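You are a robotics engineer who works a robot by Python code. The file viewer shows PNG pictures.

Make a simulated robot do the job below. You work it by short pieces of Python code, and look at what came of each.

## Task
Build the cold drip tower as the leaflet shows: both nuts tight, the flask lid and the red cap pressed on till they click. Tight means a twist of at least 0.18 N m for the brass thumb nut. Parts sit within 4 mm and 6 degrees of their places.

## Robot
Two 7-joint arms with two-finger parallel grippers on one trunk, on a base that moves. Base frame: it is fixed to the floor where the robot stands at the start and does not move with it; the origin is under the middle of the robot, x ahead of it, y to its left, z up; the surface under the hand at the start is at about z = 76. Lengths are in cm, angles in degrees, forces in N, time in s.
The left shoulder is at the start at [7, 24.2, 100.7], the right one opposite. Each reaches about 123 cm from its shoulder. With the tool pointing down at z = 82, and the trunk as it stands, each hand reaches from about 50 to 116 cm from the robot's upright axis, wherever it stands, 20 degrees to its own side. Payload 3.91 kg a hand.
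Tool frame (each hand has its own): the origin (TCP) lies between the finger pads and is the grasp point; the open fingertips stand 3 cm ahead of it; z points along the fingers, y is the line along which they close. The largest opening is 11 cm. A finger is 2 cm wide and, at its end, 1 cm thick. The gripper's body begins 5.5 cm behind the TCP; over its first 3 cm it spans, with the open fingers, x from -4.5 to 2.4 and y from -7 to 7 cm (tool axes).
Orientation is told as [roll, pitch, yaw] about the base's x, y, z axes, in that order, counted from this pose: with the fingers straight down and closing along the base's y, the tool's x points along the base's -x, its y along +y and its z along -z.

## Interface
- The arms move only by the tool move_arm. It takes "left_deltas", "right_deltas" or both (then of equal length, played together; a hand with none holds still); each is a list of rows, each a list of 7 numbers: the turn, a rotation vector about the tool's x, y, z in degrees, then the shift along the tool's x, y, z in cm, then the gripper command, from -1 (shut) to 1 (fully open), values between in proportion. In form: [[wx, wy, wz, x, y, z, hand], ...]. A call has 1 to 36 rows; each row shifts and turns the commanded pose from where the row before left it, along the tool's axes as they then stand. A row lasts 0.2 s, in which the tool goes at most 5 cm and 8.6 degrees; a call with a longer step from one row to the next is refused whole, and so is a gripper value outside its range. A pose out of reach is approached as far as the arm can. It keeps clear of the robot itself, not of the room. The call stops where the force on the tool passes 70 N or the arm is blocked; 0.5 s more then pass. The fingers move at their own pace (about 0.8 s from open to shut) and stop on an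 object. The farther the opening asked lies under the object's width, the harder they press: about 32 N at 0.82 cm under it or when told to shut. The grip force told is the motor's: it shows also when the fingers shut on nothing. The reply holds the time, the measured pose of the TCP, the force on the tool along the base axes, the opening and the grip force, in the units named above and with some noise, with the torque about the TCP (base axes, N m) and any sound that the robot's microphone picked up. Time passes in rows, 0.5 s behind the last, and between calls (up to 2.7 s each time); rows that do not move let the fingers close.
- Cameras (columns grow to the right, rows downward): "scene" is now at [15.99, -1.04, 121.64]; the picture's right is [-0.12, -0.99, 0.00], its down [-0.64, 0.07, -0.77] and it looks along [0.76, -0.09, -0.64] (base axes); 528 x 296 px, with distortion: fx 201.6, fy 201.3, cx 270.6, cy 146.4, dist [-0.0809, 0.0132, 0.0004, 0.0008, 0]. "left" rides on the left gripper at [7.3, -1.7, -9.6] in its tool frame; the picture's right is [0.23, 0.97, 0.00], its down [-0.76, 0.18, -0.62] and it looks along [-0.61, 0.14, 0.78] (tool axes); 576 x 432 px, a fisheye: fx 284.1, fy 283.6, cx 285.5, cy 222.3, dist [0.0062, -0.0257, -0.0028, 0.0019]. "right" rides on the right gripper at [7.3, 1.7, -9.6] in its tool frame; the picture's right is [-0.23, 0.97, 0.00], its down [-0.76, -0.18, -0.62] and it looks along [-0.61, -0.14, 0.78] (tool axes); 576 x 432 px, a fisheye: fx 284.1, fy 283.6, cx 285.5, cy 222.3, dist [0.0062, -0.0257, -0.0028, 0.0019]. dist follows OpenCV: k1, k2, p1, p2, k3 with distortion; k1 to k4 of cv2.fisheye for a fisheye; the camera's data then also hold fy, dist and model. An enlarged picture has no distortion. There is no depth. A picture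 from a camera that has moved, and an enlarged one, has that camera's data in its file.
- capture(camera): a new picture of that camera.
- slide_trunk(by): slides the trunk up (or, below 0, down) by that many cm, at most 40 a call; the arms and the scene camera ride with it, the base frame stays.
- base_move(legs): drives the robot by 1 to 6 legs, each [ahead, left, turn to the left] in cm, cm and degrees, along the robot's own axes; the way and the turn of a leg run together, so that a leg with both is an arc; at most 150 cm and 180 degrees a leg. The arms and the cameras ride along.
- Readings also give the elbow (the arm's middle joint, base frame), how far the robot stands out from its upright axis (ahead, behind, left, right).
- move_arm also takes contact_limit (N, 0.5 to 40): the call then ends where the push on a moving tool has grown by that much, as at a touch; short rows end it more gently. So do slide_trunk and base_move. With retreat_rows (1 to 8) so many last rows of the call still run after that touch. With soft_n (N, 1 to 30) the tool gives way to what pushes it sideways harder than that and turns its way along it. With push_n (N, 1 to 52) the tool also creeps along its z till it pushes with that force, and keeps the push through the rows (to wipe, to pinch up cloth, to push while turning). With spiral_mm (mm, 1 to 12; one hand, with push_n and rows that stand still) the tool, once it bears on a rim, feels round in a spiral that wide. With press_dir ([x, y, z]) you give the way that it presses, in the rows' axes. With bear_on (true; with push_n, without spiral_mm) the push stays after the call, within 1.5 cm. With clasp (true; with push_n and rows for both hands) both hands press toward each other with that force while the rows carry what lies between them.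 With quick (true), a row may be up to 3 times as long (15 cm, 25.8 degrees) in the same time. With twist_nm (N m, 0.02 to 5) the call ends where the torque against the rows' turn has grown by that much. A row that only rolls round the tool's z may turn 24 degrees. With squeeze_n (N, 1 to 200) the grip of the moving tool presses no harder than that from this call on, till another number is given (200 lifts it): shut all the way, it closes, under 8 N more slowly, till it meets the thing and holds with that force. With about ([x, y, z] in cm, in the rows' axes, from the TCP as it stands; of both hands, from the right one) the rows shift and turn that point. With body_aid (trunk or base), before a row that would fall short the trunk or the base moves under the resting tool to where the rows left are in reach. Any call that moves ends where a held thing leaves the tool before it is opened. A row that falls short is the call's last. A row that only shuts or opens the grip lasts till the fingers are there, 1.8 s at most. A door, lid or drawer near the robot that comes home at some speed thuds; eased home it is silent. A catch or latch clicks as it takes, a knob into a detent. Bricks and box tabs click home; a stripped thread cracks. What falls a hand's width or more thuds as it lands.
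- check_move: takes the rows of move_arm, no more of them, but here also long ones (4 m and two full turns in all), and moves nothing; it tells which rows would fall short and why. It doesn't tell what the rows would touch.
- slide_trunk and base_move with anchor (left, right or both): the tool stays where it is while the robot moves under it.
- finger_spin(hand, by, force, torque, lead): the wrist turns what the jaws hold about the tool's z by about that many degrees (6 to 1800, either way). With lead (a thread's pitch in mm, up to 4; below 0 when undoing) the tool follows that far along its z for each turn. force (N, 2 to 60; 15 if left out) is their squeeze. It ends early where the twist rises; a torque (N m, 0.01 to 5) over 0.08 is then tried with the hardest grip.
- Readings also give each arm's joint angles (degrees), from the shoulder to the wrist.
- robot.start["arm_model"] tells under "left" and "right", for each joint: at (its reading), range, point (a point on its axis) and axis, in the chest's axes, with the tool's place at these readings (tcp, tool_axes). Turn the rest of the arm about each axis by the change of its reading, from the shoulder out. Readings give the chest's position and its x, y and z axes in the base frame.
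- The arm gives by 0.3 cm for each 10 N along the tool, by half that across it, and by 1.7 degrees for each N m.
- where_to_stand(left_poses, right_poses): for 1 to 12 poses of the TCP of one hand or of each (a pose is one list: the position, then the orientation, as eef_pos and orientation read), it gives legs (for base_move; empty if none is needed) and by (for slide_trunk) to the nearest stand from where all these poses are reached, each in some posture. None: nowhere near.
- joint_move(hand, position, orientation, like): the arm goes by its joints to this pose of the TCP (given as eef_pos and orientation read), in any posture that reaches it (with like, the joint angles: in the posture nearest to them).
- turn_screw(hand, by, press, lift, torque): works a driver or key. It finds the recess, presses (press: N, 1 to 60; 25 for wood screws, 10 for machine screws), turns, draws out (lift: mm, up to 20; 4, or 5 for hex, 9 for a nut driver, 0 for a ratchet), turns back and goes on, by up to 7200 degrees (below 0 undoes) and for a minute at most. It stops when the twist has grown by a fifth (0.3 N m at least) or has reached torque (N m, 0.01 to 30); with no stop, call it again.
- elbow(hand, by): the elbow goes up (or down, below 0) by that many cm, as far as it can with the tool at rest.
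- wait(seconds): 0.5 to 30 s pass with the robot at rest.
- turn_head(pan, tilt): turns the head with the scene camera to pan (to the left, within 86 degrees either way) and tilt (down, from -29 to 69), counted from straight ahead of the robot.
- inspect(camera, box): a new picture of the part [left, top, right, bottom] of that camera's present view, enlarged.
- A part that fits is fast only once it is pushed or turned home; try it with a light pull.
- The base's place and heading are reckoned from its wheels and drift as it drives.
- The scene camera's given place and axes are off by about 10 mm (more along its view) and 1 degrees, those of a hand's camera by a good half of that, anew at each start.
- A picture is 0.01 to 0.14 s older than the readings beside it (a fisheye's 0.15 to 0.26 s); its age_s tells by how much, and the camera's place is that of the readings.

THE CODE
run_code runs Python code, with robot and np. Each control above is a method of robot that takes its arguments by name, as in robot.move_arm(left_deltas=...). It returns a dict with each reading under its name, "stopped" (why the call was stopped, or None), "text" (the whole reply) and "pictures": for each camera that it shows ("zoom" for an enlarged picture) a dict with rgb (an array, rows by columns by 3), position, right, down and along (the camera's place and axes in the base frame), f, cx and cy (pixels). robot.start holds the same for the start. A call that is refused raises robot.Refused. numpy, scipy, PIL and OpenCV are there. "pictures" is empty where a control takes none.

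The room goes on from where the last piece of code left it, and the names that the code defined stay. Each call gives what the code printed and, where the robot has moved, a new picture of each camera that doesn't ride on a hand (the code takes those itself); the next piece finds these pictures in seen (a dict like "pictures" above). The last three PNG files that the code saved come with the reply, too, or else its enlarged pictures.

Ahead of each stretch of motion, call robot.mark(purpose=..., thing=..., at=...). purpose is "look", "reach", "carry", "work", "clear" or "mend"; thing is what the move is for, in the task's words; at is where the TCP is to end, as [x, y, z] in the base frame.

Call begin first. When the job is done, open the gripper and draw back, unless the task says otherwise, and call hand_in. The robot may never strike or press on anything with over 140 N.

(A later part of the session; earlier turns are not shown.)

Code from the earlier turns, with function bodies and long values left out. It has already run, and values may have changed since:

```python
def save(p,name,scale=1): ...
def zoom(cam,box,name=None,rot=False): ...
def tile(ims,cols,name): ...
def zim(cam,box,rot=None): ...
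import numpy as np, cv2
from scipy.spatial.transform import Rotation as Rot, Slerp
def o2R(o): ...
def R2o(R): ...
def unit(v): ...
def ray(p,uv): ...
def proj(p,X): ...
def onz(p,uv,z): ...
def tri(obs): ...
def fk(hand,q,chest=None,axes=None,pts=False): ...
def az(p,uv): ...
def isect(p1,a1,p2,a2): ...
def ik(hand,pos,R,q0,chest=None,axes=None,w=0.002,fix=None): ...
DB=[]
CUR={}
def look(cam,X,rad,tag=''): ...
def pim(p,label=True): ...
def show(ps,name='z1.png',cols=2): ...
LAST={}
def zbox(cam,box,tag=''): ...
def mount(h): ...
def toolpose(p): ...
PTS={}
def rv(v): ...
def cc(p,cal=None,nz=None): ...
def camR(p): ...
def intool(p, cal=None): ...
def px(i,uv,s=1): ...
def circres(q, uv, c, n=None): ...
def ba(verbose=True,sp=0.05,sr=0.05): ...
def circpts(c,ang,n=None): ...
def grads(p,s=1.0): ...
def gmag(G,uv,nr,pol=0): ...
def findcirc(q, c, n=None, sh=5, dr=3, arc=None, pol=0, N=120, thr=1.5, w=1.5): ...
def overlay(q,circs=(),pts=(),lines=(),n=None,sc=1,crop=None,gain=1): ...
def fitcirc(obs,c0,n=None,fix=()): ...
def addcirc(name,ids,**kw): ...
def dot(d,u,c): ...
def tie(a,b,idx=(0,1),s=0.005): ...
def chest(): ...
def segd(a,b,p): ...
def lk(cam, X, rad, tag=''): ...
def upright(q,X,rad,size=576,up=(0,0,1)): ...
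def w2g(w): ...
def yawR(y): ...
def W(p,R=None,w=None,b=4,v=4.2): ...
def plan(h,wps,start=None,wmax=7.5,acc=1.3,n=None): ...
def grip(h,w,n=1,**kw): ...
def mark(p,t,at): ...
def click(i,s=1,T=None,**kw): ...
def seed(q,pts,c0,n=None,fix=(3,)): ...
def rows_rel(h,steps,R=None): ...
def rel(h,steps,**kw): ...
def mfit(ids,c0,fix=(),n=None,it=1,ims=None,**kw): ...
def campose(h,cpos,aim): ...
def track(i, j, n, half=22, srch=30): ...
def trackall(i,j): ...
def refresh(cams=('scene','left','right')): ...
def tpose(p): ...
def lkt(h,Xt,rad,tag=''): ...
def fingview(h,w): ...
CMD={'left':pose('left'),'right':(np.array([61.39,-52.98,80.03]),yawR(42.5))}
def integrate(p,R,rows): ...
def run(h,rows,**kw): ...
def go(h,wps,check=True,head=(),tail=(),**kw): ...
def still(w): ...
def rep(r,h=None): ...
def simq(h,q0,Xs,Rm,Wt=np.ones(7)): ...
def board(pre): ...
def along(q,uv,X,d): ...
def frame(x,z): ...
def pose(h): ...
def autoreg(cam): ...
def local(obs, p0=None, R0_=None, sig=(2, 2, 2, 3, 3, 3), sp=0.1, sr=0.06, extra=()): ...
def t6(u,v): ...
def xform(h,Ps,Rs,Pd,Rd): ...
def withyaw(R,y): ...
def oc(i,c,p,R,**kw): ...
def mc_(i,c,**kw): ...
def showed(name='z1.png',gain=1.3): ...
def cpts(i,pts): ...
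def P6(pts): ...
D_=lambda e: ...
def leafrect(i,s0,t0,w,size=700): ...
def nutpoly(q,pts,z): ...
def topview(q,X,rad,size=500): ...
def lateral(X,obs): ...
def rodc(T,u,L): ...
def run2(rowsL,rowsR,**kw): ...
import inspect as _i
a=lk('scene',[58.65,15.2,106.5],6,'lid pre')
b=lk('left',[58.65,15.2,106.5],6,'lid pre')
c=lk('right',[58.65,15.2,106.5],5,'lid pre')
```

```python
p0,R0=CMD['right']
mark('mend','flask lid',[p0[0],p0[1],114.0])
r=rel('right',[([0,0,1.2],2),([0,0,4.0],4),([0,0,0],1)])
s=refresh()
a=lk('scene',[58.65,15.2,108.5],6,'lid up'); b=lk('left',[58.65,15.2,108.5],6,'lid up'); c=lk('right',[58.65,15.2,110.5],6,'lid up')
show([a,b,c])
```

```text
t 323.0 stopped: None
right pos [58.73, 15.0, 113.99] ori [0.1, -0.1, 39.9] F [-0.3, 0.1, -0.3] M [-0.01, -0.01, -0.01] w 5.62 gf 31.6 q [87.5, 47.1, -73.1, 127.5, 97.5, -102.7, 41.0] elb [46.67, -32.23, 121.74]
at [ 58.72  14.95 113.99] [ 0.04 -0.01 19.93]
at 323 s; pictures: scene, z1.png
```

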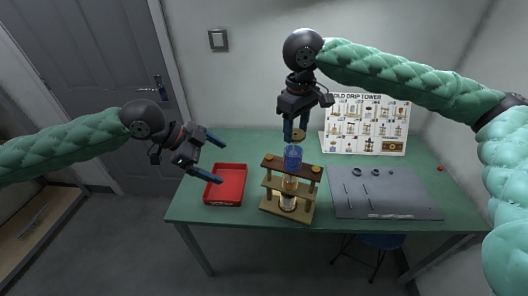

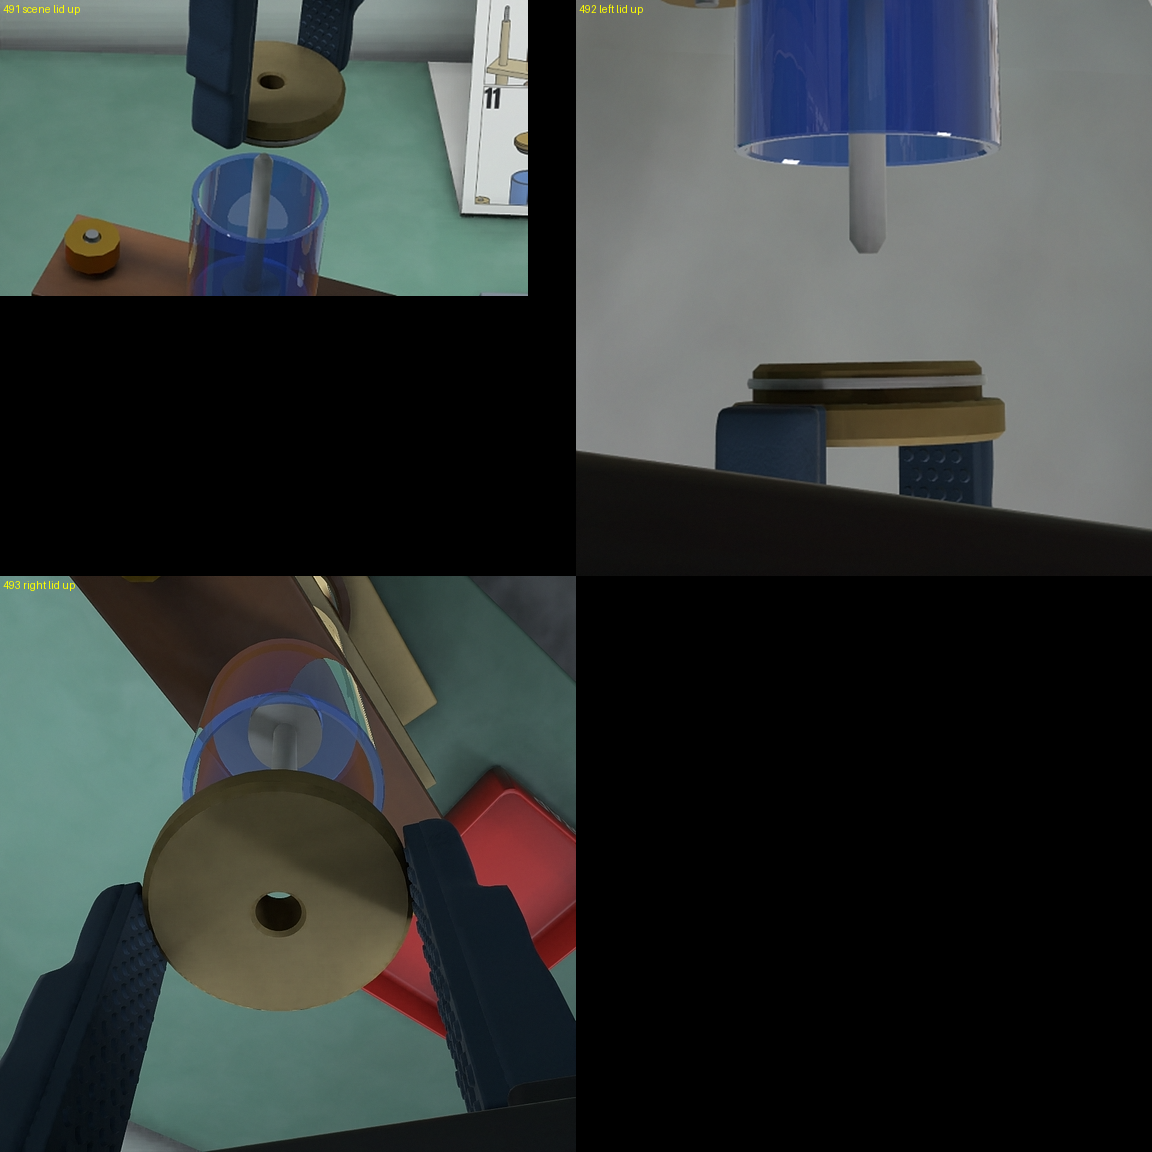

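```python
mark('mend','flask lid',[58.69,14.95,108.7])
r=rel('right',[([0,0.03,-2.0],3),([0,0,-2.4],6),([0,0,-1.1],7)],contact_limit=5)
print(r['text'][:200])
s=refresh()
a=lk('scene',[58.65,15.2,106.5],6,'lid dn'); b=lk('left',[58.65,15.2,106.5],5,'lid dn'); c=lk('right',[58.65,15.2,106.5],5,'lid dn')
show([a,b,c])
```

```text
t 326.8 stopped: stopped in row 16 (right hand): the force on the tool changed by as much as was asked; the commanded pose now lies on the row's line, as far along as the tool got
right pos [58.76, 15.16, 108.9] ori [0.1, 0.0, 39.8] F [0.3, -0.3, 0.6] M [0.0, -0.02, 0.0] w 5.62 gf 32.1 q [84.1, 47.8, -76.0, 128.5, 92.4, -99.7, 40.5] elb [45.85, -32.65, 119.37]
at [ 58.71  15.13 108.88] [ 0.03 -0.01 19.89]
time: 326.8
left_eef_pos: [55.68, 37.17, 107.87]
left_orientation: [11.7, -40.0, -99.6]
left_contact_force: [0.2, 0.3, 0.3]
left_moment: [0.05, -0.01, -0.02]
left_grip_width: 10.96
left_finger_force:
at 327 s; pictures: scene, z1.png
```

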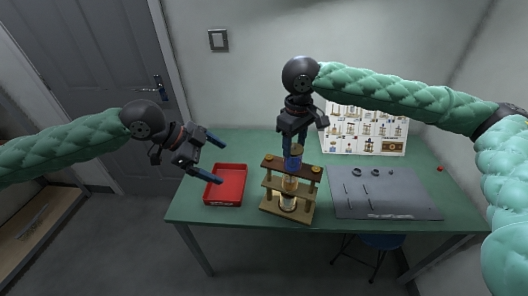

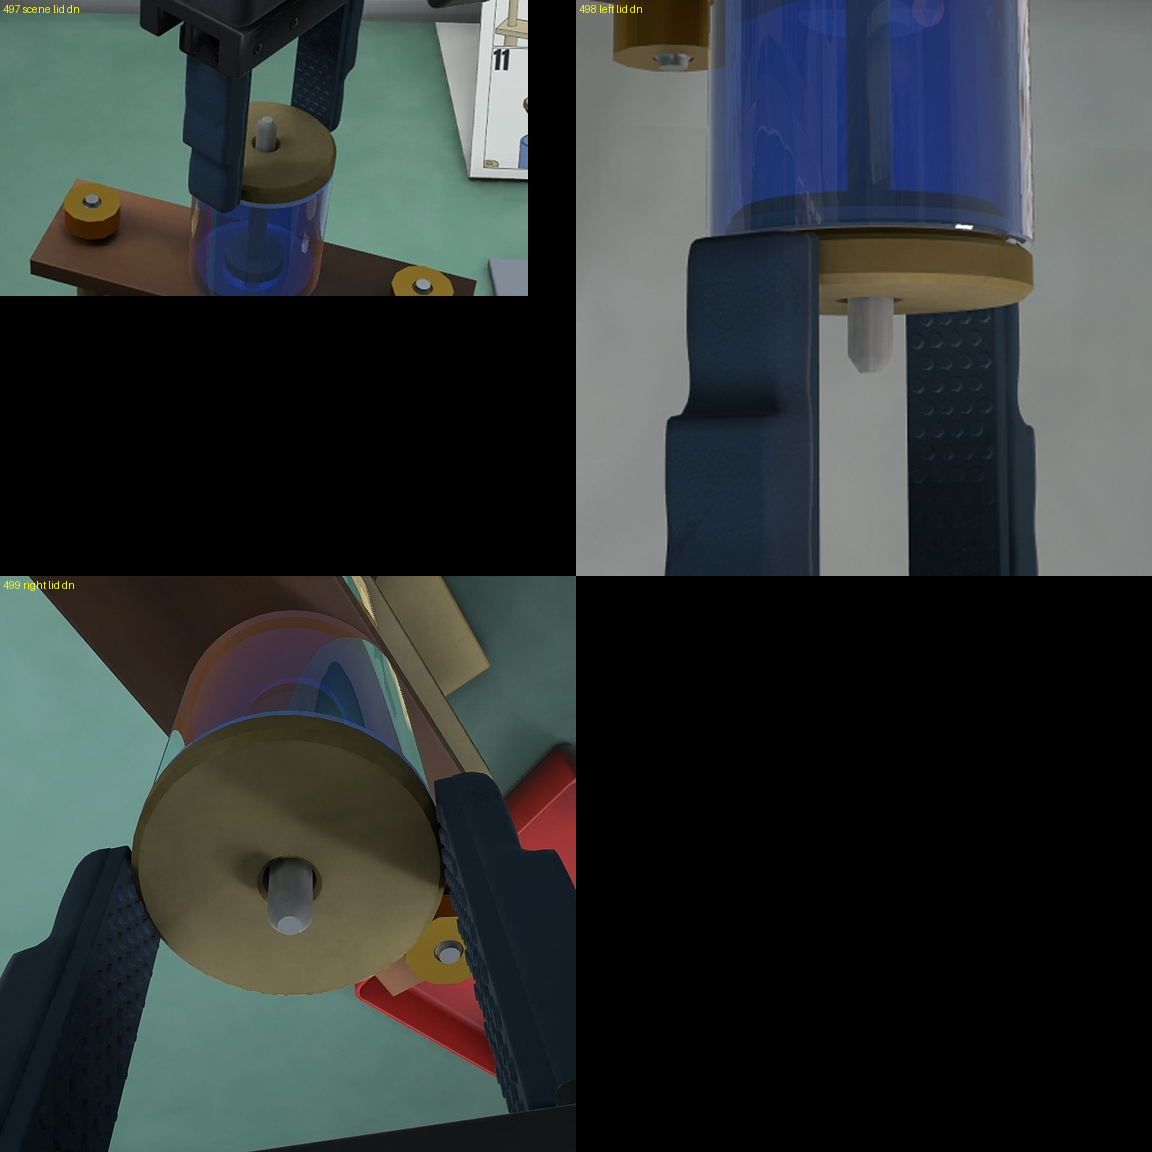

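```python
mark('work','flask lid',[58.7,15.1,108.7])
r=run('right',[still(0)]*8,push_n=24)
print('\n'.join(l for l in r['text'].split('\n') if not l.startswith('left')))
s=refresh()
a=lk('scene',[58.65,15.2,106.5],6,'lid pr'); b=lk('left',[58.65,15.2,106.5],5,'lid pr'); c=lk('right',[58.65,15.2,106.5],5,'lid pr')
show([a,b,c,DB[498]])
```

```text
t 328.7 stopped: None
right pos [58.76, 15.11, 108.77] ori [0.0, -0.1, 39.8] F [-2.6, -0.8, 24.0] M [-0.08, 0.08, 0.01] w 5.62 gf 32.2 q [83.8, 47.7, -76.0, 128.3, 92.1, -99.7, 40.2] elb [45.79, -32.82, 119.37]
  * left_mean force: [-0.04, -0.03, -0.13]
  * right_mean force: [-1.54, -1.93, 20.29]
time: 328.7
right_eef_pos: [58.76, 15.11, 108.77]
right_orientation: [0.0, -0.1, 39.8]
right_contact_force: [-2.6, -0.8, 24.0]
right_mean force: [-1.54, -1.93, 20.29]
right_moment: [-0.08, 0.08, 0.01]
right_grip_width: 5.62
right_finger_force: 32.2
right_joint angles: [83.8, 47.7, -76.0, 128.3, 92.1, -99.7, 40.2]
right_elbow: [45.79, -32.82, 119.37]
right joints allow a turn about the tool's z of: [130.0, -210.0]
trunk travel left (down, up): [-67.1, 26.9]
robot x, y, heading: [-0.27, 28.59, -0.3]
stands out: [64.1, 27.0, 76.5, 70.4]
chest position: [0.77, 29.12, 122.56]
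chest axes: [[1.0, -0.0025, -0.0064], [0.0025, 1.0, -0.0005], [0.0065, 0.0004, 1.0]]
head pan, tilt: [-6.7, 39.2]
at 329 s; pictures: scene, z1.png
```

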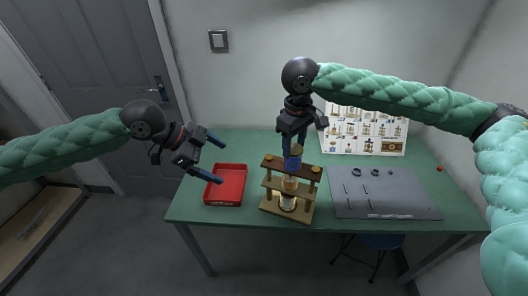

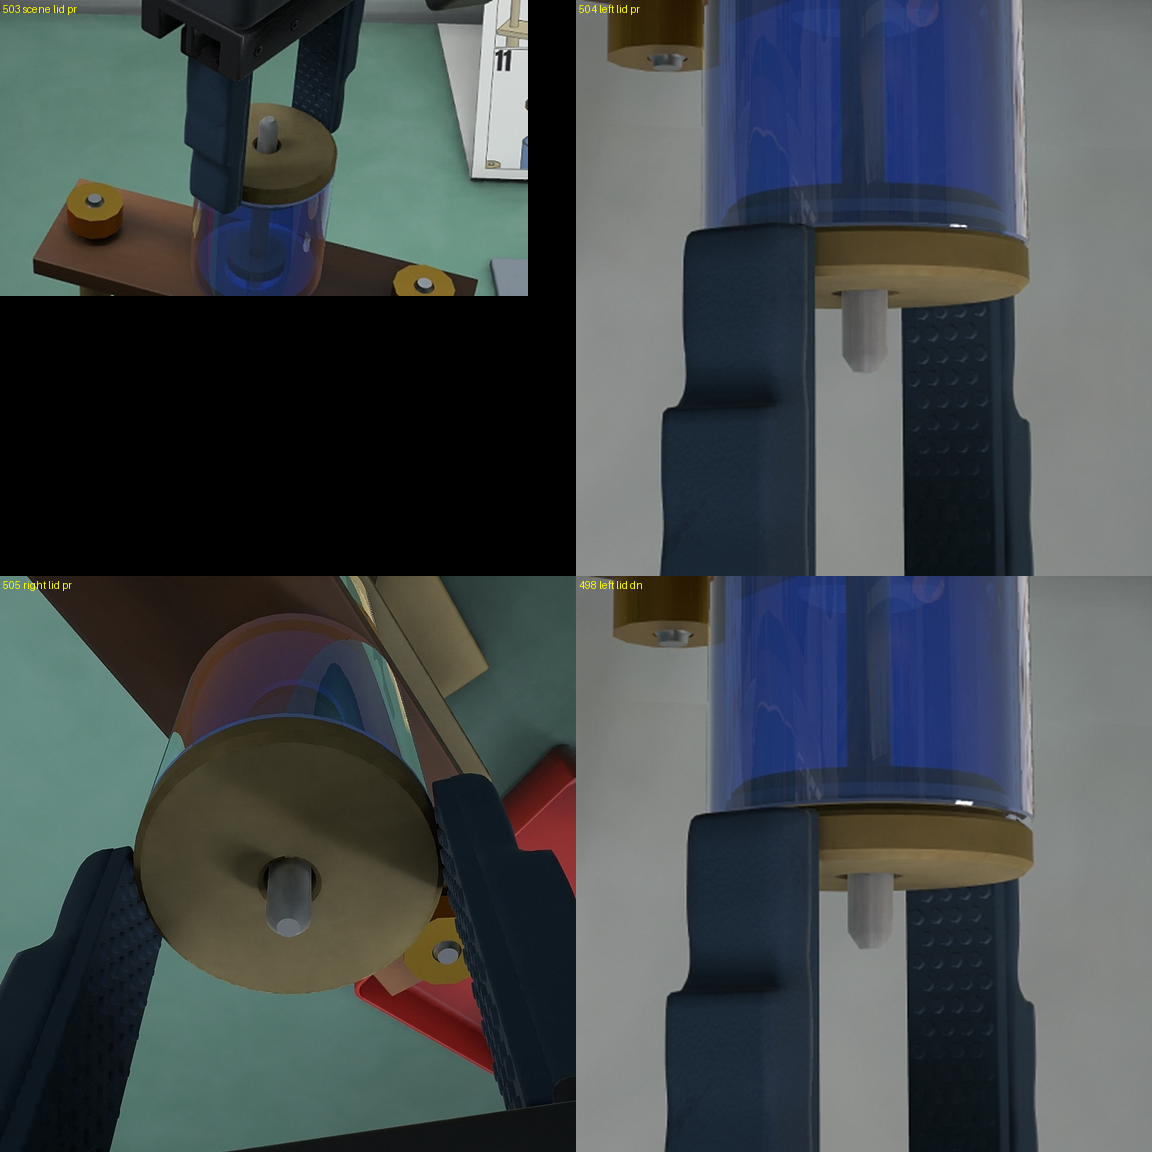

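```python
mark('mend','flask lid',[58.7,15.1,110.1])
def zrow(dz,w): return [0,0,0,0,0,-dz,float(w2g(w))]
print(w2g(0),w2g(6.6),w2g(2.2))
rows=[zrow(0.43,0),zrow(0.43,0),zrow(0,6.6),zrow(0.7,6.6),zrow(0.7,6.6),zrow(0,2.2)]
r=run('right',rows)
CMD['right']=pose('right'); print(CMD['right'][0])
s=refresh()
a=lk('scene',[58.65,15.2,106.5],6,'lid free'); b=lk('left',[58.65,15.2,106.5],5,'lid free'); c=lk('right',[58.65,15.2,106.5],5,'lid free')
show([a,b,c,DB[504]])
```

```text
-1.0 0.19999999999999996 -0.6
t 331.2 stopped: None
right pos [58.86, 15.02, 110.14] ori [-0.1, 0.0, 39.8] F [-0.3, -1.0, -0.8] M [0.0, 0.01, 0.0] w 2.2 gf 0.0 q [84.8, 47.4, -75.2, 128.3, 93.5, -100.8, 40.7] elb [46.1, -32.75, 120.17]
  * heard: snap
[ 58.84  15.02 110.14]
at 331 s; pictures: scene, z1.png
```

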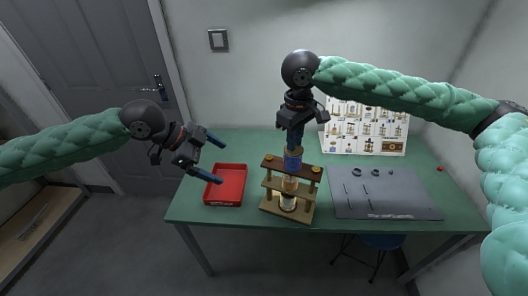

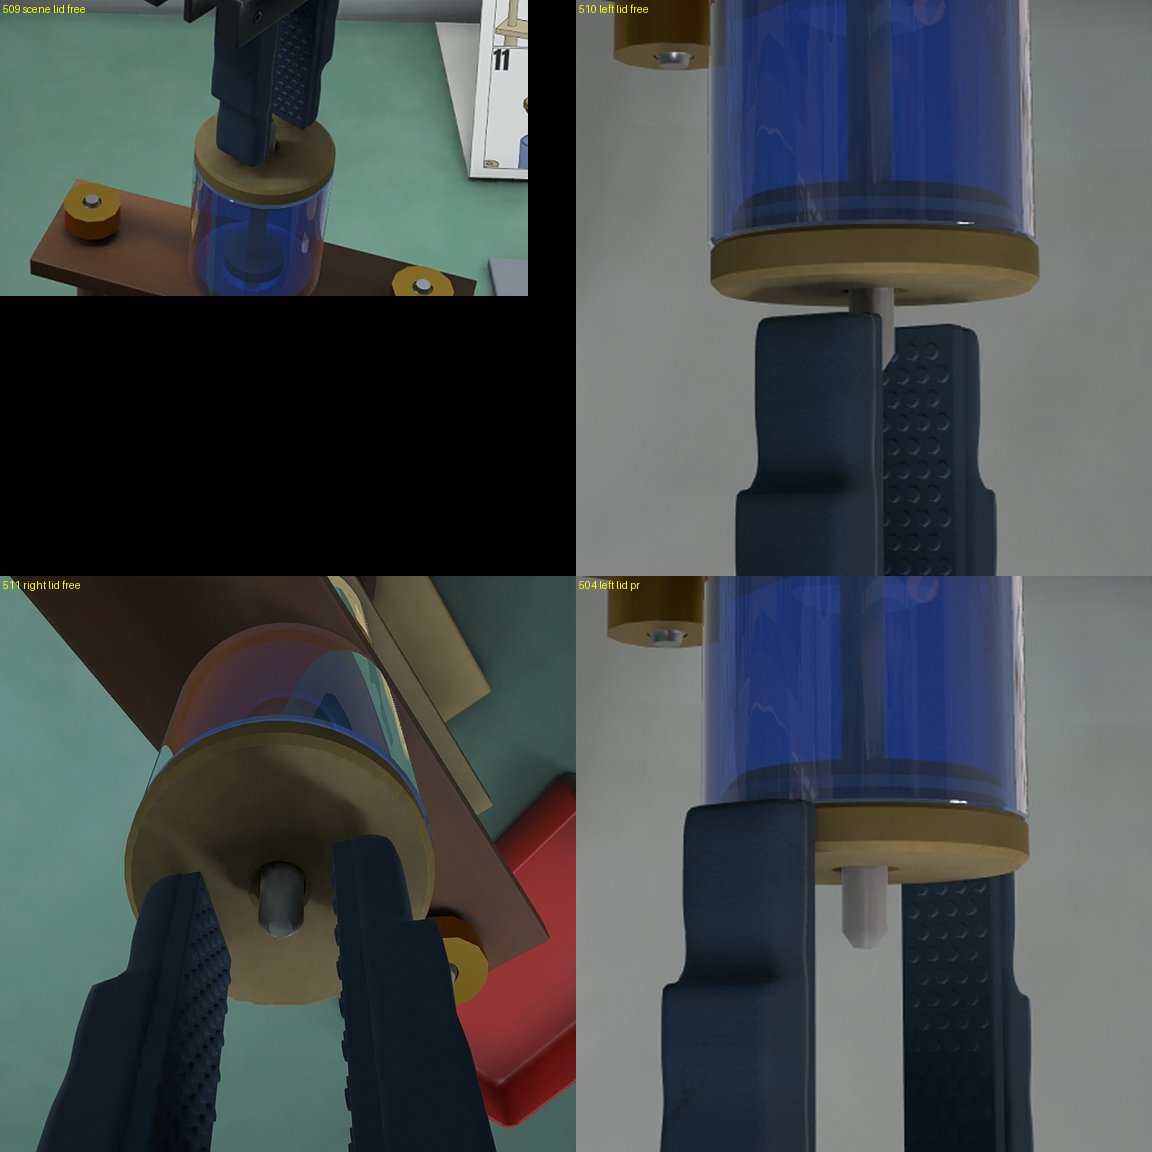

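```python
print([l for l in r['text'].split('\n') if 'heard' in l], r.get('heard'))
mark('work','flask lid',[58.72,15.1,109.55])
r=rel('right',[([-0.1,0.08,-0.55],2)])
r=run('right',[still(2.2)]*10,push_n=26)
s=refresh()
a=lk('scene',[58.65,15.2,106.5],6,'lid top pr'); b=lk('left',[58.65,15.2,106.5],5,'lid top pr'); c=lk('right',[58.65,15.2,106.5],5,'lid top pr')
show([a,b,c,DB[510]])
```

```text
['heard: snap'] snap
t 331.9 stopped: None
right pos [58.69, 15.13, 109.5] ori [-0.1, 0.0, 39.8] F [0.5, 0.3, 0.5] M [-0.02, 0.01, -0.01] w 2.2 gf 0.2 q [84.4, 47.4, -75.4, 128.4, 93.0, -100.5, 40.8] elb [46.09, -32.59, 119.7]
at [ 58.7   15.19 109.55] [-0.15  0.06 19.89]
t 334.2 stopped: None
right pos [58.68, 15.13, 109.49] ori [0.0, 0.0, 39.8] F [-1.0, -0.7, 27.0] M [0.0, 0.12, -0.03] w 2.2 gf 0.1 q [84.1, 47.4, -75.3, 128.2, 92.9, -100.5, 40.5] elb [46.16, -32.61, 119.46]
  * left_mean force: [0.13, 0.2, -0.17]
  * right_mean force: [-0.42, -0.72, 23.44]
at 334 s; pictures: scene, z1.png
```

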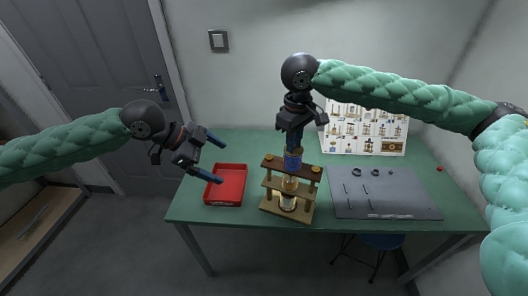

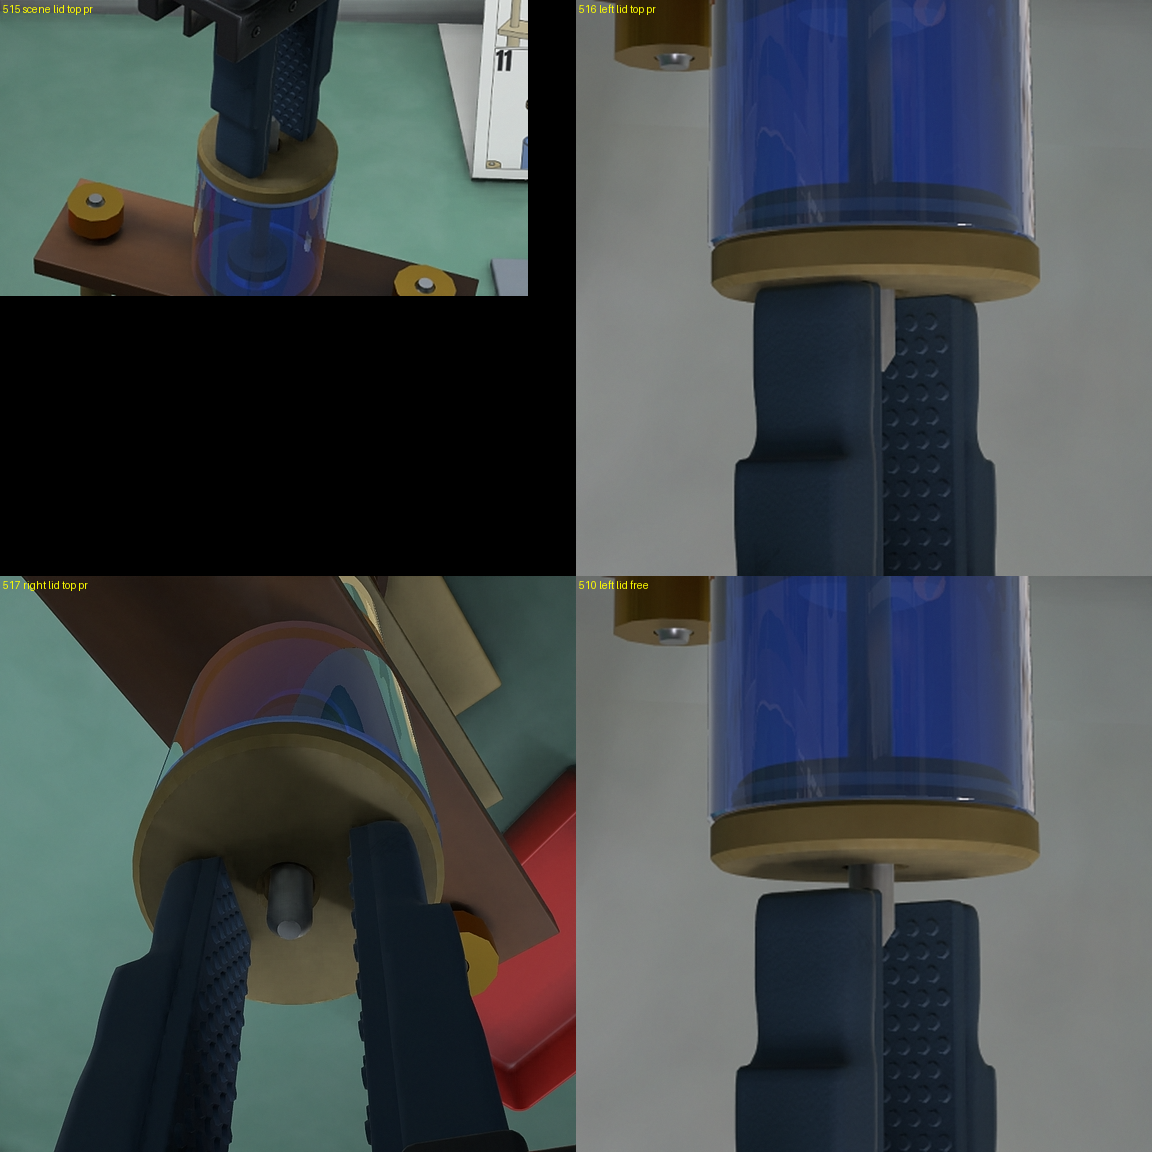

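```python
q=intool(DB[517])
for uv in [(133,868-576),(444,868-576),(290,884-576),(290,1003-576)]:
    print(uv,onz(q,uv,3.15))
q=intool(DB[505])
for uv in [(134,868-576),(440,868-576),(289,884-576),(290,993-576)]:
    print(uv,onz(q,uv,2.4))
```

```text
(133, 292) [ 1.04 -2.87  3.15]
(444, 292) [-0.27  2.72  3.15]
(290, 308) [ 0.05 -0.13  3.15]
(290, 427) [-2.76 -0.85  3.15]
(134, 292) [ 0.82 -2.77  2.4 ]
(440, 292) [-0.48  2.79  2.4 ]
(289, 308) [-0.19 -0.04  2.4 ]
(290, 417) [-2.87 -0.68  2.4 ]
at 334 s; pictures: none, as the robot has not moved
```

```python
mark('work','flask lid',[58.73,15.07,109.15])
rows=[zrow(0.7,2.2),zrow(0.65,2.2),zrow(0,6.7),[0,0,0,0,-0.04,0.5,float(w2g(6.7))],[0,0,0,0,0,0.45,float(w2g(6.7))]]
r=run('right',rows); CMD['right']=pose('right'); print(CMD['right'][0])
s=refresh(); b0=lk('left',[58.65,15.2,104],6,'open'); c0=lk('right',[58.65,15.2,106.5],5,'open')
r=run('right',[still(0)]*4,squeeze_n=5)
s=refresh(); b1=lk('left',[58.65,15.2,104],6,'grip'); c1=lk('right',[58.65,15.2,106.5],5,'grip')
show([b0,b1,c0,c1])
```

```text
t 336.2 stopped: None
right pos [58.75, 15.24, 108.95] ori [-0.2, -0.1, 39.8] F [0.6, 0.3, -0.4] M [0.0, 0.0, 0.03] w 6.75 gf 0.1 q [83.8, 47.4, -75.4, 128.6, 92.1, -100.5, 40.8] elb [46.12, -32.49, 119.31]
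[ 58.75  15.23 109.01]
t 338.0 stopped: None
right pos [58.76, 15.22, 108.92] ori [-0.1, -0.2, 39.8] F [0.3, -1.0, 0.8] M [-0.06, -0.06, 0.0] w 5.65 gf 6.7 q [83.7, 47.5, -75.4, 128.6, 92.1, -100.3, 40.7] elb [45.98, -32.88, 119.13]
  * left_mean force: [0.02, -0.16, -0.15]
  * right_mean force: [0.07, -0.24, 0.52]
at 338 s; pictures: scene, z1.png
```

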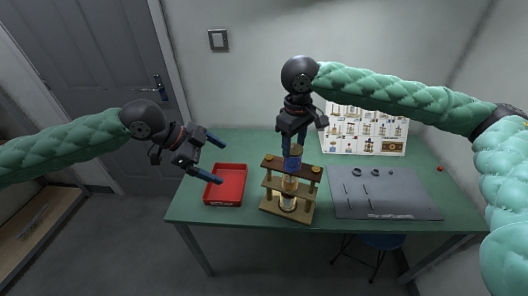

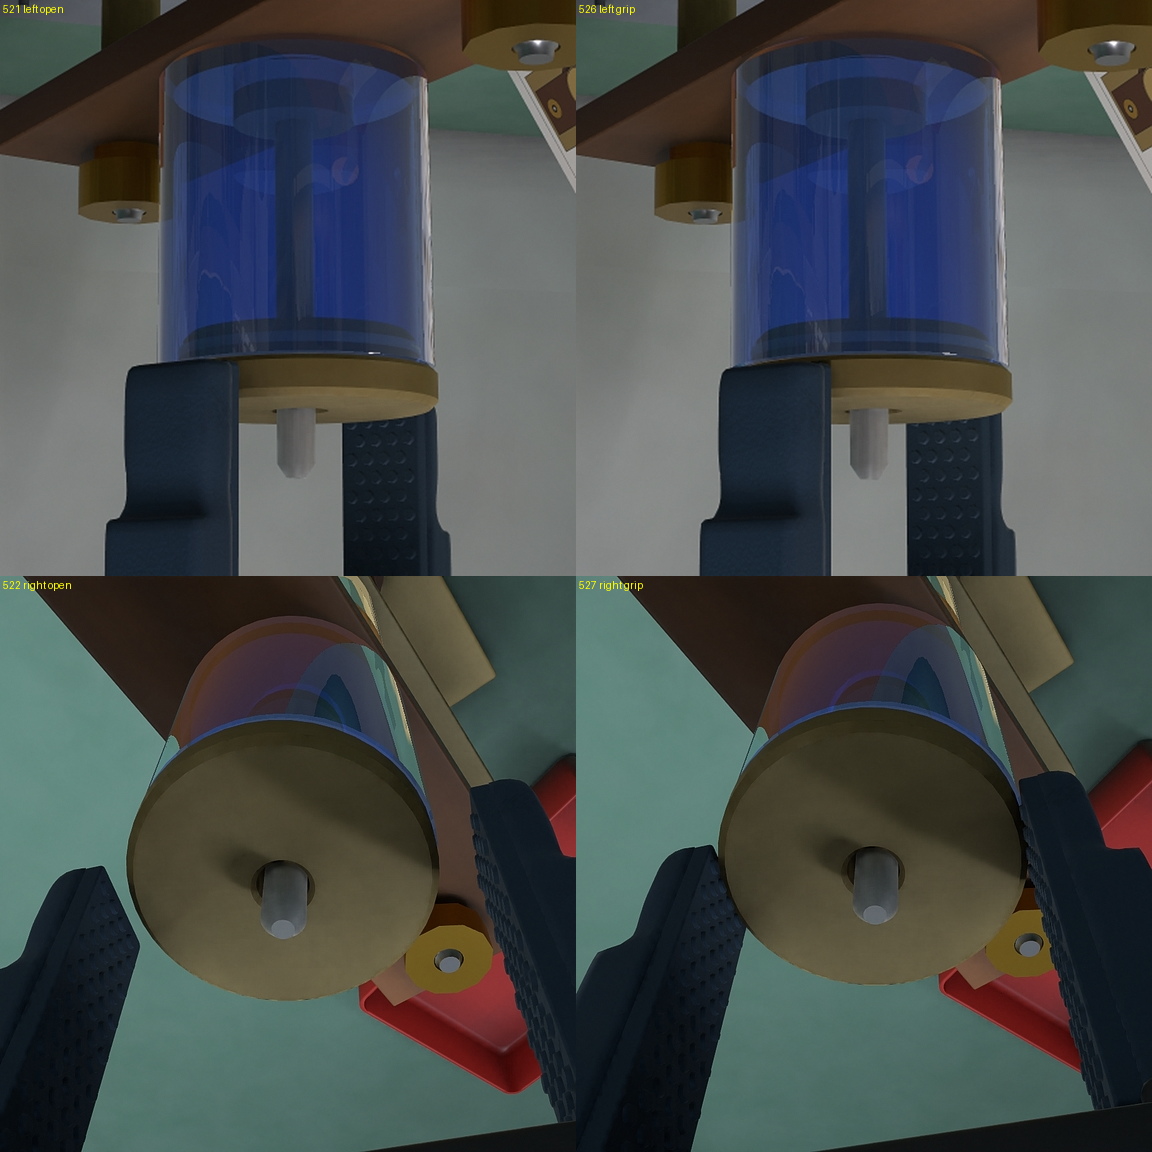

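```python
r=run('right',[zrow(0.075,0),zrow(0.075,0)]+[still(0)]*4)
s=refresh(); b2=lk('left',[58.65,15.2,104],6,'pull'); c2=lk('right',[58.65,15.2,106.5],5,'pull')
show([b1,b2,c1,c2])
```

```text
t 339.3 stopped: None
right pos [58.67, 15.18, 109.05] ori [-0.2, -0.2, 39.9] F [-0.1, -0.4, -1.8] M [-0.02, -0.01, -0.03] w 5.65 gf 6.5 q [83.7, 47.5, -75.3, 128.5, 92.3, -100.3, 40.7] elb [45.94, -32.48, 119.15]
  * left_mean force: [-0.19, -0.07, -0.06]
  * right_mean force: [0.05, -0.41, -2.04]
at 339 s; pictures: scene, z1.png
```

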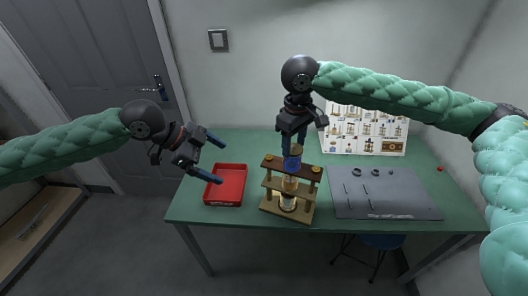

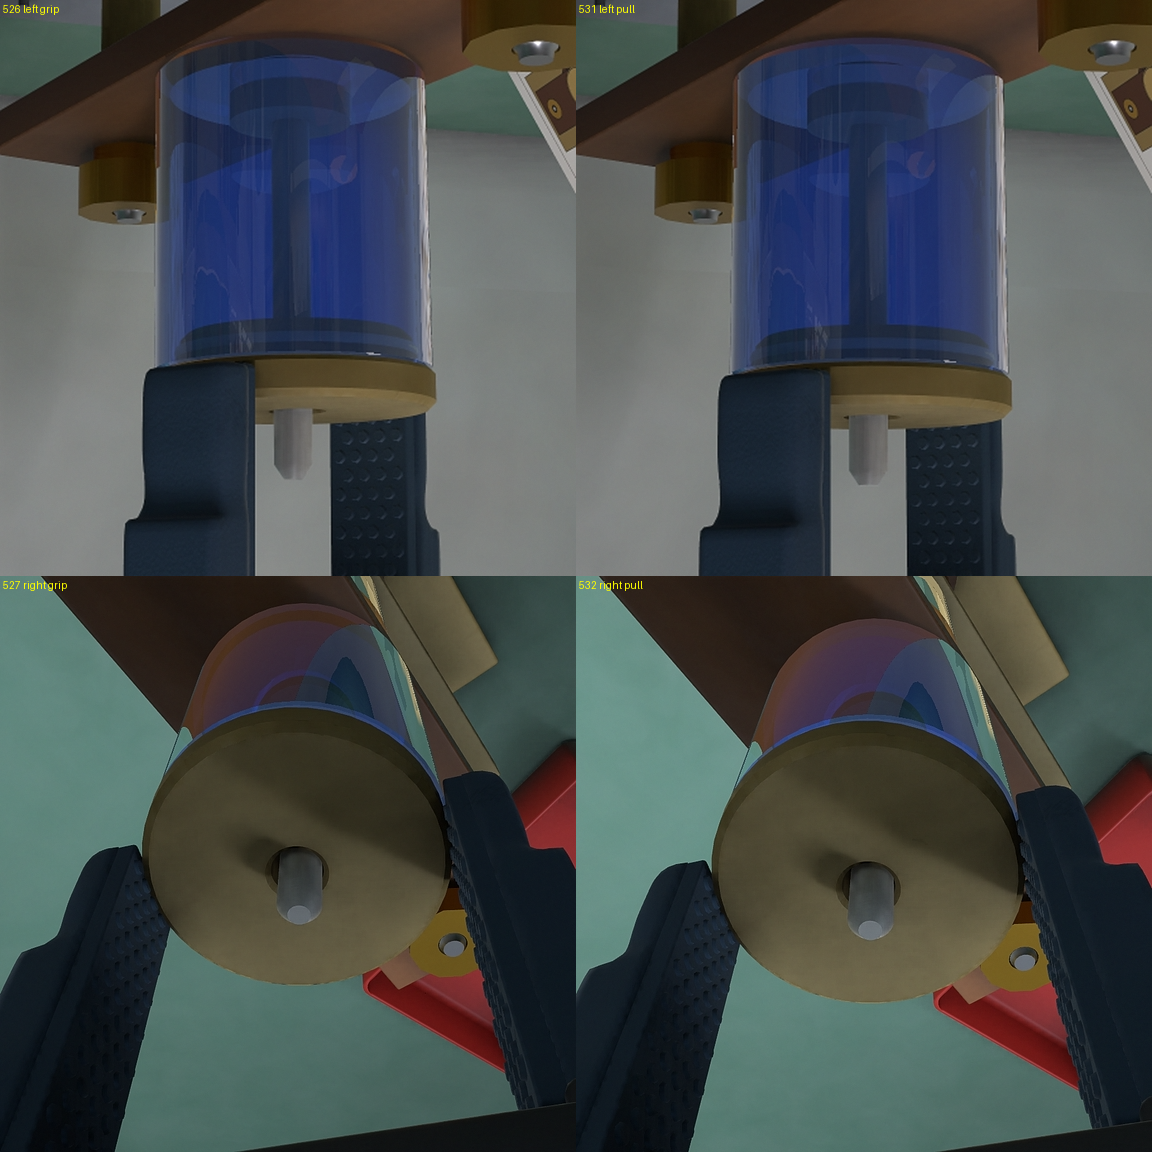

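```python
print([(i,p['tag'],p['stop'],round(p['f'])) for i,p in enumerate(DB) if i>430 and p['cam']=='left' and p['tag']!='full'])
import cv2
from PIL import Image, ImageDraw
def proj_(q,X):
    d=np.array(X,float)-q['position']; return np.array([q['cx']+q['f']*(d@q['right'])/(d@q['along']), q['cy']+q['f']*(d@q['down'])/(d@q['along'])])
ids=[i for i,p in enumerate(DB) if i>445 and p['cam']=='left' and p['tag']!='full']
tiles=[]
for i in ids:
    q=cc(i); u=proj_(q,[58.65+2.3,15.24+0.3,105.9]); k=q['f']/34
    sc=140/k
    M=np.array([[sc,0,140-sc*u[0]],[0,sc,140-sc*u[1]]])
    t=cv2.warpAffine(DB[i]['rgb'],M,(280,280),flags=cv2.INTER_CUBIC)[::-1,::-1].copy()
    t=np.clip(t*1.5,0,255).astype(np.uint8)
    cv2.putText(t,f"{i} {DB[i]['tag']}",(2,12),0,0.45,(255,255,0),1)
    tiles.append(t)
while len(tiles)%4: tiles.append(tiles[0]*0)
Image.fromarray(np.vstack([np.hstack(tiles[j:j+4]) for j in range(0,len(tiles),4)])).save('z1.png')
```

```text
[(437, 'flask', 50, 2149), (440, 'llid', 50, 2149), (445, 'lid', 51, 2149), (451, 'lid', 52, 2149), (457, 'lid', 53, 2149), (462, 'lid', 54, 2149), (463, 'foot', 54, 2149), (468, 'lid', 55, 2149), (471, 'lid', 56, 2149), (472, 'foot', 56, 2149), (474, 'lid', 57, 2149), (475, 'foot', 57, 2149), (477, 'lid', 58, 2149), (478, 'foot', 58, 2149), (480, 'lid', 59, 2149), (481, 'foot', 59, 2149), (486, 'lid pre', 60, 1586), (492, 'lid up', 61, 1550), (498, 'lid dn', 62, 1902), (504, 'lid pr', 63, 1902), (510, 'lid free', 64, 1902), (516, 'lid top pr', 65, 1902), (521, 'open', 66, 1612), (526, 'grip', 67, 1612), (531, 'pull', 68, 1612)]
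at 339 s; pictures: z1.png
```

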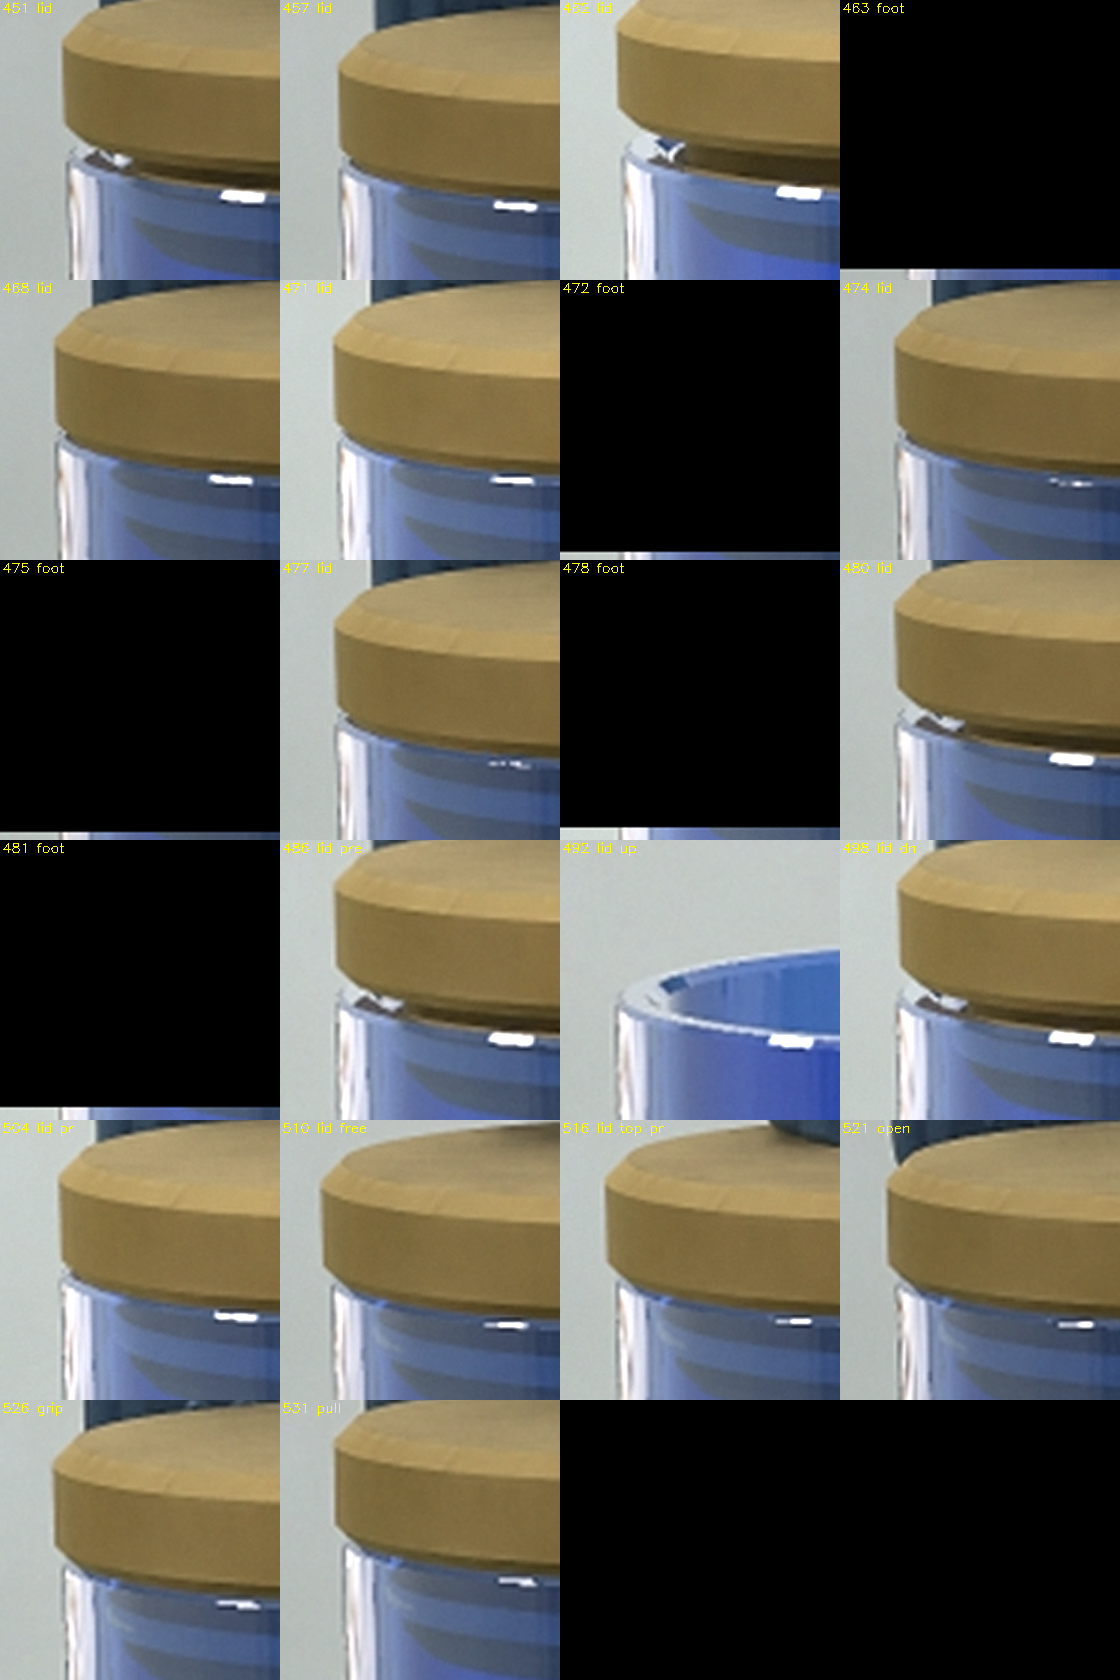

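```python
CMD['right']=pose('right')
print(PTS['cap'])
print(robot.where_to_stand(right_poses=[[68.97,-61.9,79.5,0,0,30],[67,-57,92,0,0,30],[58.6,15.2,111,0,0,30]]))
a=lk('scene',[68.97,-61.9,77],6,'cap'); a2=lk('scene',[68.97,-61.9,85],25,'cap wide')
show([a,a2])
print([ (i,p['cam'],p['stop']) for i,p in enumerate(DB) if 'cap' in p['tag']])
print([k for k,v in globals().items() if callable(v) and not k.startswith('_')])
```

```text
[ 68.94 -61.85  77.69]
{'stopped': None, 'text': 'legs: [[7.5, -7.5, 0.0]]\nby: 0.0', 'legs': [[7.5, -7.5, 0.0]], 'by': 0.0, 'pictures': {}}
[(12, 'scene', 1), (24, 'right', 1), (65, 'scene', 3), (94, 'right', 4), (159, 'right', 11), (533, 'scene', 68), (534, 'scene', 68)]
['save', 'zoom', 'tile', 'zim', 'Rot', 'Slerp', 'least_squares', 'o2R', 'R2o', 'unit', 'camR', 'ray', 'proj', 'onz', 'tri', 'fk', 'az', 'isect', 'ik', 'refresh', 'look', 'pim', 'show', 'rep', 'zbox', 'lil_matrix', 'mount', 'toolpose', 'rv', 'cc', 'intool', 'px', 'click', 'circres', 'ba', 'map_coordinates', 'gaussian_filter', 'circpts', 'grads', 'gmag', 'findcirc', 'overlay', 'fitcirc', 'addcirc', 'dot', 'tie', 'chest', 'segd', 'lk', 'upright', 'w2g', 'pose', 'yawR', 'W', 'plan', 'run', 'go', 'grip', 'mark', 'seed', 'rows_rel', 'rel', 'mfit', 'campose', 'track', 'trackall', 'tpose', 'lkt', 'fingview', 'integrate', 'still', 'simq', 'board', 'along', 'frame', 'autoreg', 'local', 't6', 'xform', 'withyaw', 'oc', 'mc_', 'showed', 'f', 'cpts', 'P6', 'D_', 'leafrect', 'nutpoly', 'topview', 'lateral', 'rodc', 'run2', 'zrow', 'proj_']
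at 339 s; pictures: scene, z1.png
```

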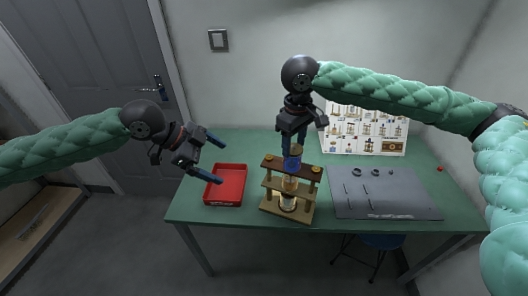

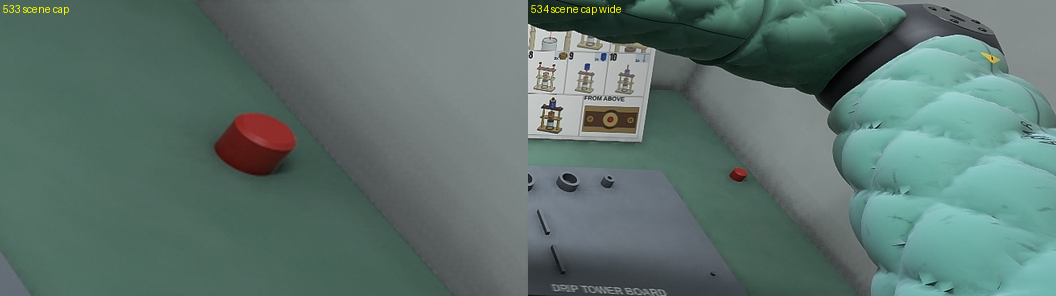

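```python
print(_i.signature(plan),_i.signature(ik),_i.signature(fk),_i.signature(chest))
p0,R0=CMD['right']
wps=[W([p0[0],p0[1],114],R0,6.7),W([64,-30,108],yawR(34),5),W([67,-57,92],yawR(30),5),W([68.97,-61.9,84],yawR(30),5),W([68.97,-61.9,79.5],yawR(30),5)]
try:
    out=plan('right',wps)
    print(type(out),len(out))
except Exception as e: print(e)
```

```text
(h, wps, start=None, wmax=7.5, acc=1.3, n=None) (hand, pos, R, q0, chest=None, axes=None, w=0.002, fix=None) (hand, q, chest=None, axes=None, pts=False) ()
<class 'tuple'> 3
at 339 s; pictures: none, as the robot has not moved
```

```python
rows=out[0]; print(len(rows))
print(robot.check_move(right_deltas=rows[:36])['text'])
def onerow(pa,Ra,pb,Rb,w=5):
    return list(np.degrees(Rot.from_matrix(Ra.T@Rb).as_rotvec()))+list(Ra.T@(np.array(pb)-pa))+[float(w2g(w))]
for yw in (30,0,-30):
    print(yw,robot.check_move(right_deltas=[[float(x) for x in onerow(p0,R0,[68.97,-61.9,79.5],yawR(yw))]])['text'])
print(chest())
```

```text
27
every row is in reach
30 every row is in reach
0 every row is in reach
-30 every row is in reach
([1.05, 29.23, 122.56], [[1.0, -0.0025, -0.0086], [0.0025, 1.0, -0.0004], [0.0086, 0.0004, 1.0]])
at 339 s; pictures: scene
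```

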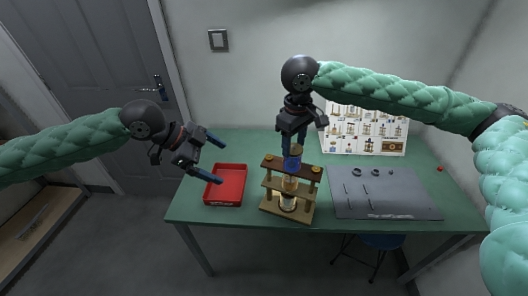

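```python
mark('clear','flask lid',[p0[0],p0[1],114])
r=run('right',[zrow(-0.16,0),zrow(0,7),zrow(1.2,7),zrow(1.9,7),zrow(1.9,7)],squeeze_n=200)
CMD['right']=pose('right')
mark('reach','red cap',[67.5,-58.5,89])
r=go('right',[W([60,4,114.5],yawR(39),5),W([65,-42,104],yawR(32),5),W([67.5,-58.5,89],yawR(30),5)],tail=[still(5)])
s=refresh()
a=lk('right',[68.97,-61.9,77],4,'cap'); b=lk('scene',[68.97,-61.9,82],12,'cap'); c=lk('left',[58.65,15.2,104],6,'lid done')
show([a,CUR['right'],b,c])
```

```text
t 341.0 stopped: None
right pos [58.7, 15.15, 113.89] ori [-0.2, -0.1, 39.9] F [0.1, 0.4, -1.2] M [-0.03, 0.01, 0.0] w 6.94 gf 0.1 q [86.8, 46.8, -72.6, 127.5, 96.9, -103.1, 41.1] elb [46.44, -32.21, 121.66]
t 346.4 stopped: None
right pos [29.48, -52.93, 89.07] ori [-0.3, 2.6, 59.3] F [4.1, 11.1, 5.9] M [-1.68, 0.83, -0.32] w 5.18 gf 0.1 q [72.8, 119.3, -97.9, 114.3, 85.5, -66.4, -63.6] elb [-15.58, -43.91, 128.97]
25 rows; at [ 29.52 -52.91  89.16] [-1.58  2.17 29.36] err [-37.98   5.59   0.16] [-2.45  1.1  -0.61]
at 346 s; pictures: scene, z1.png
```

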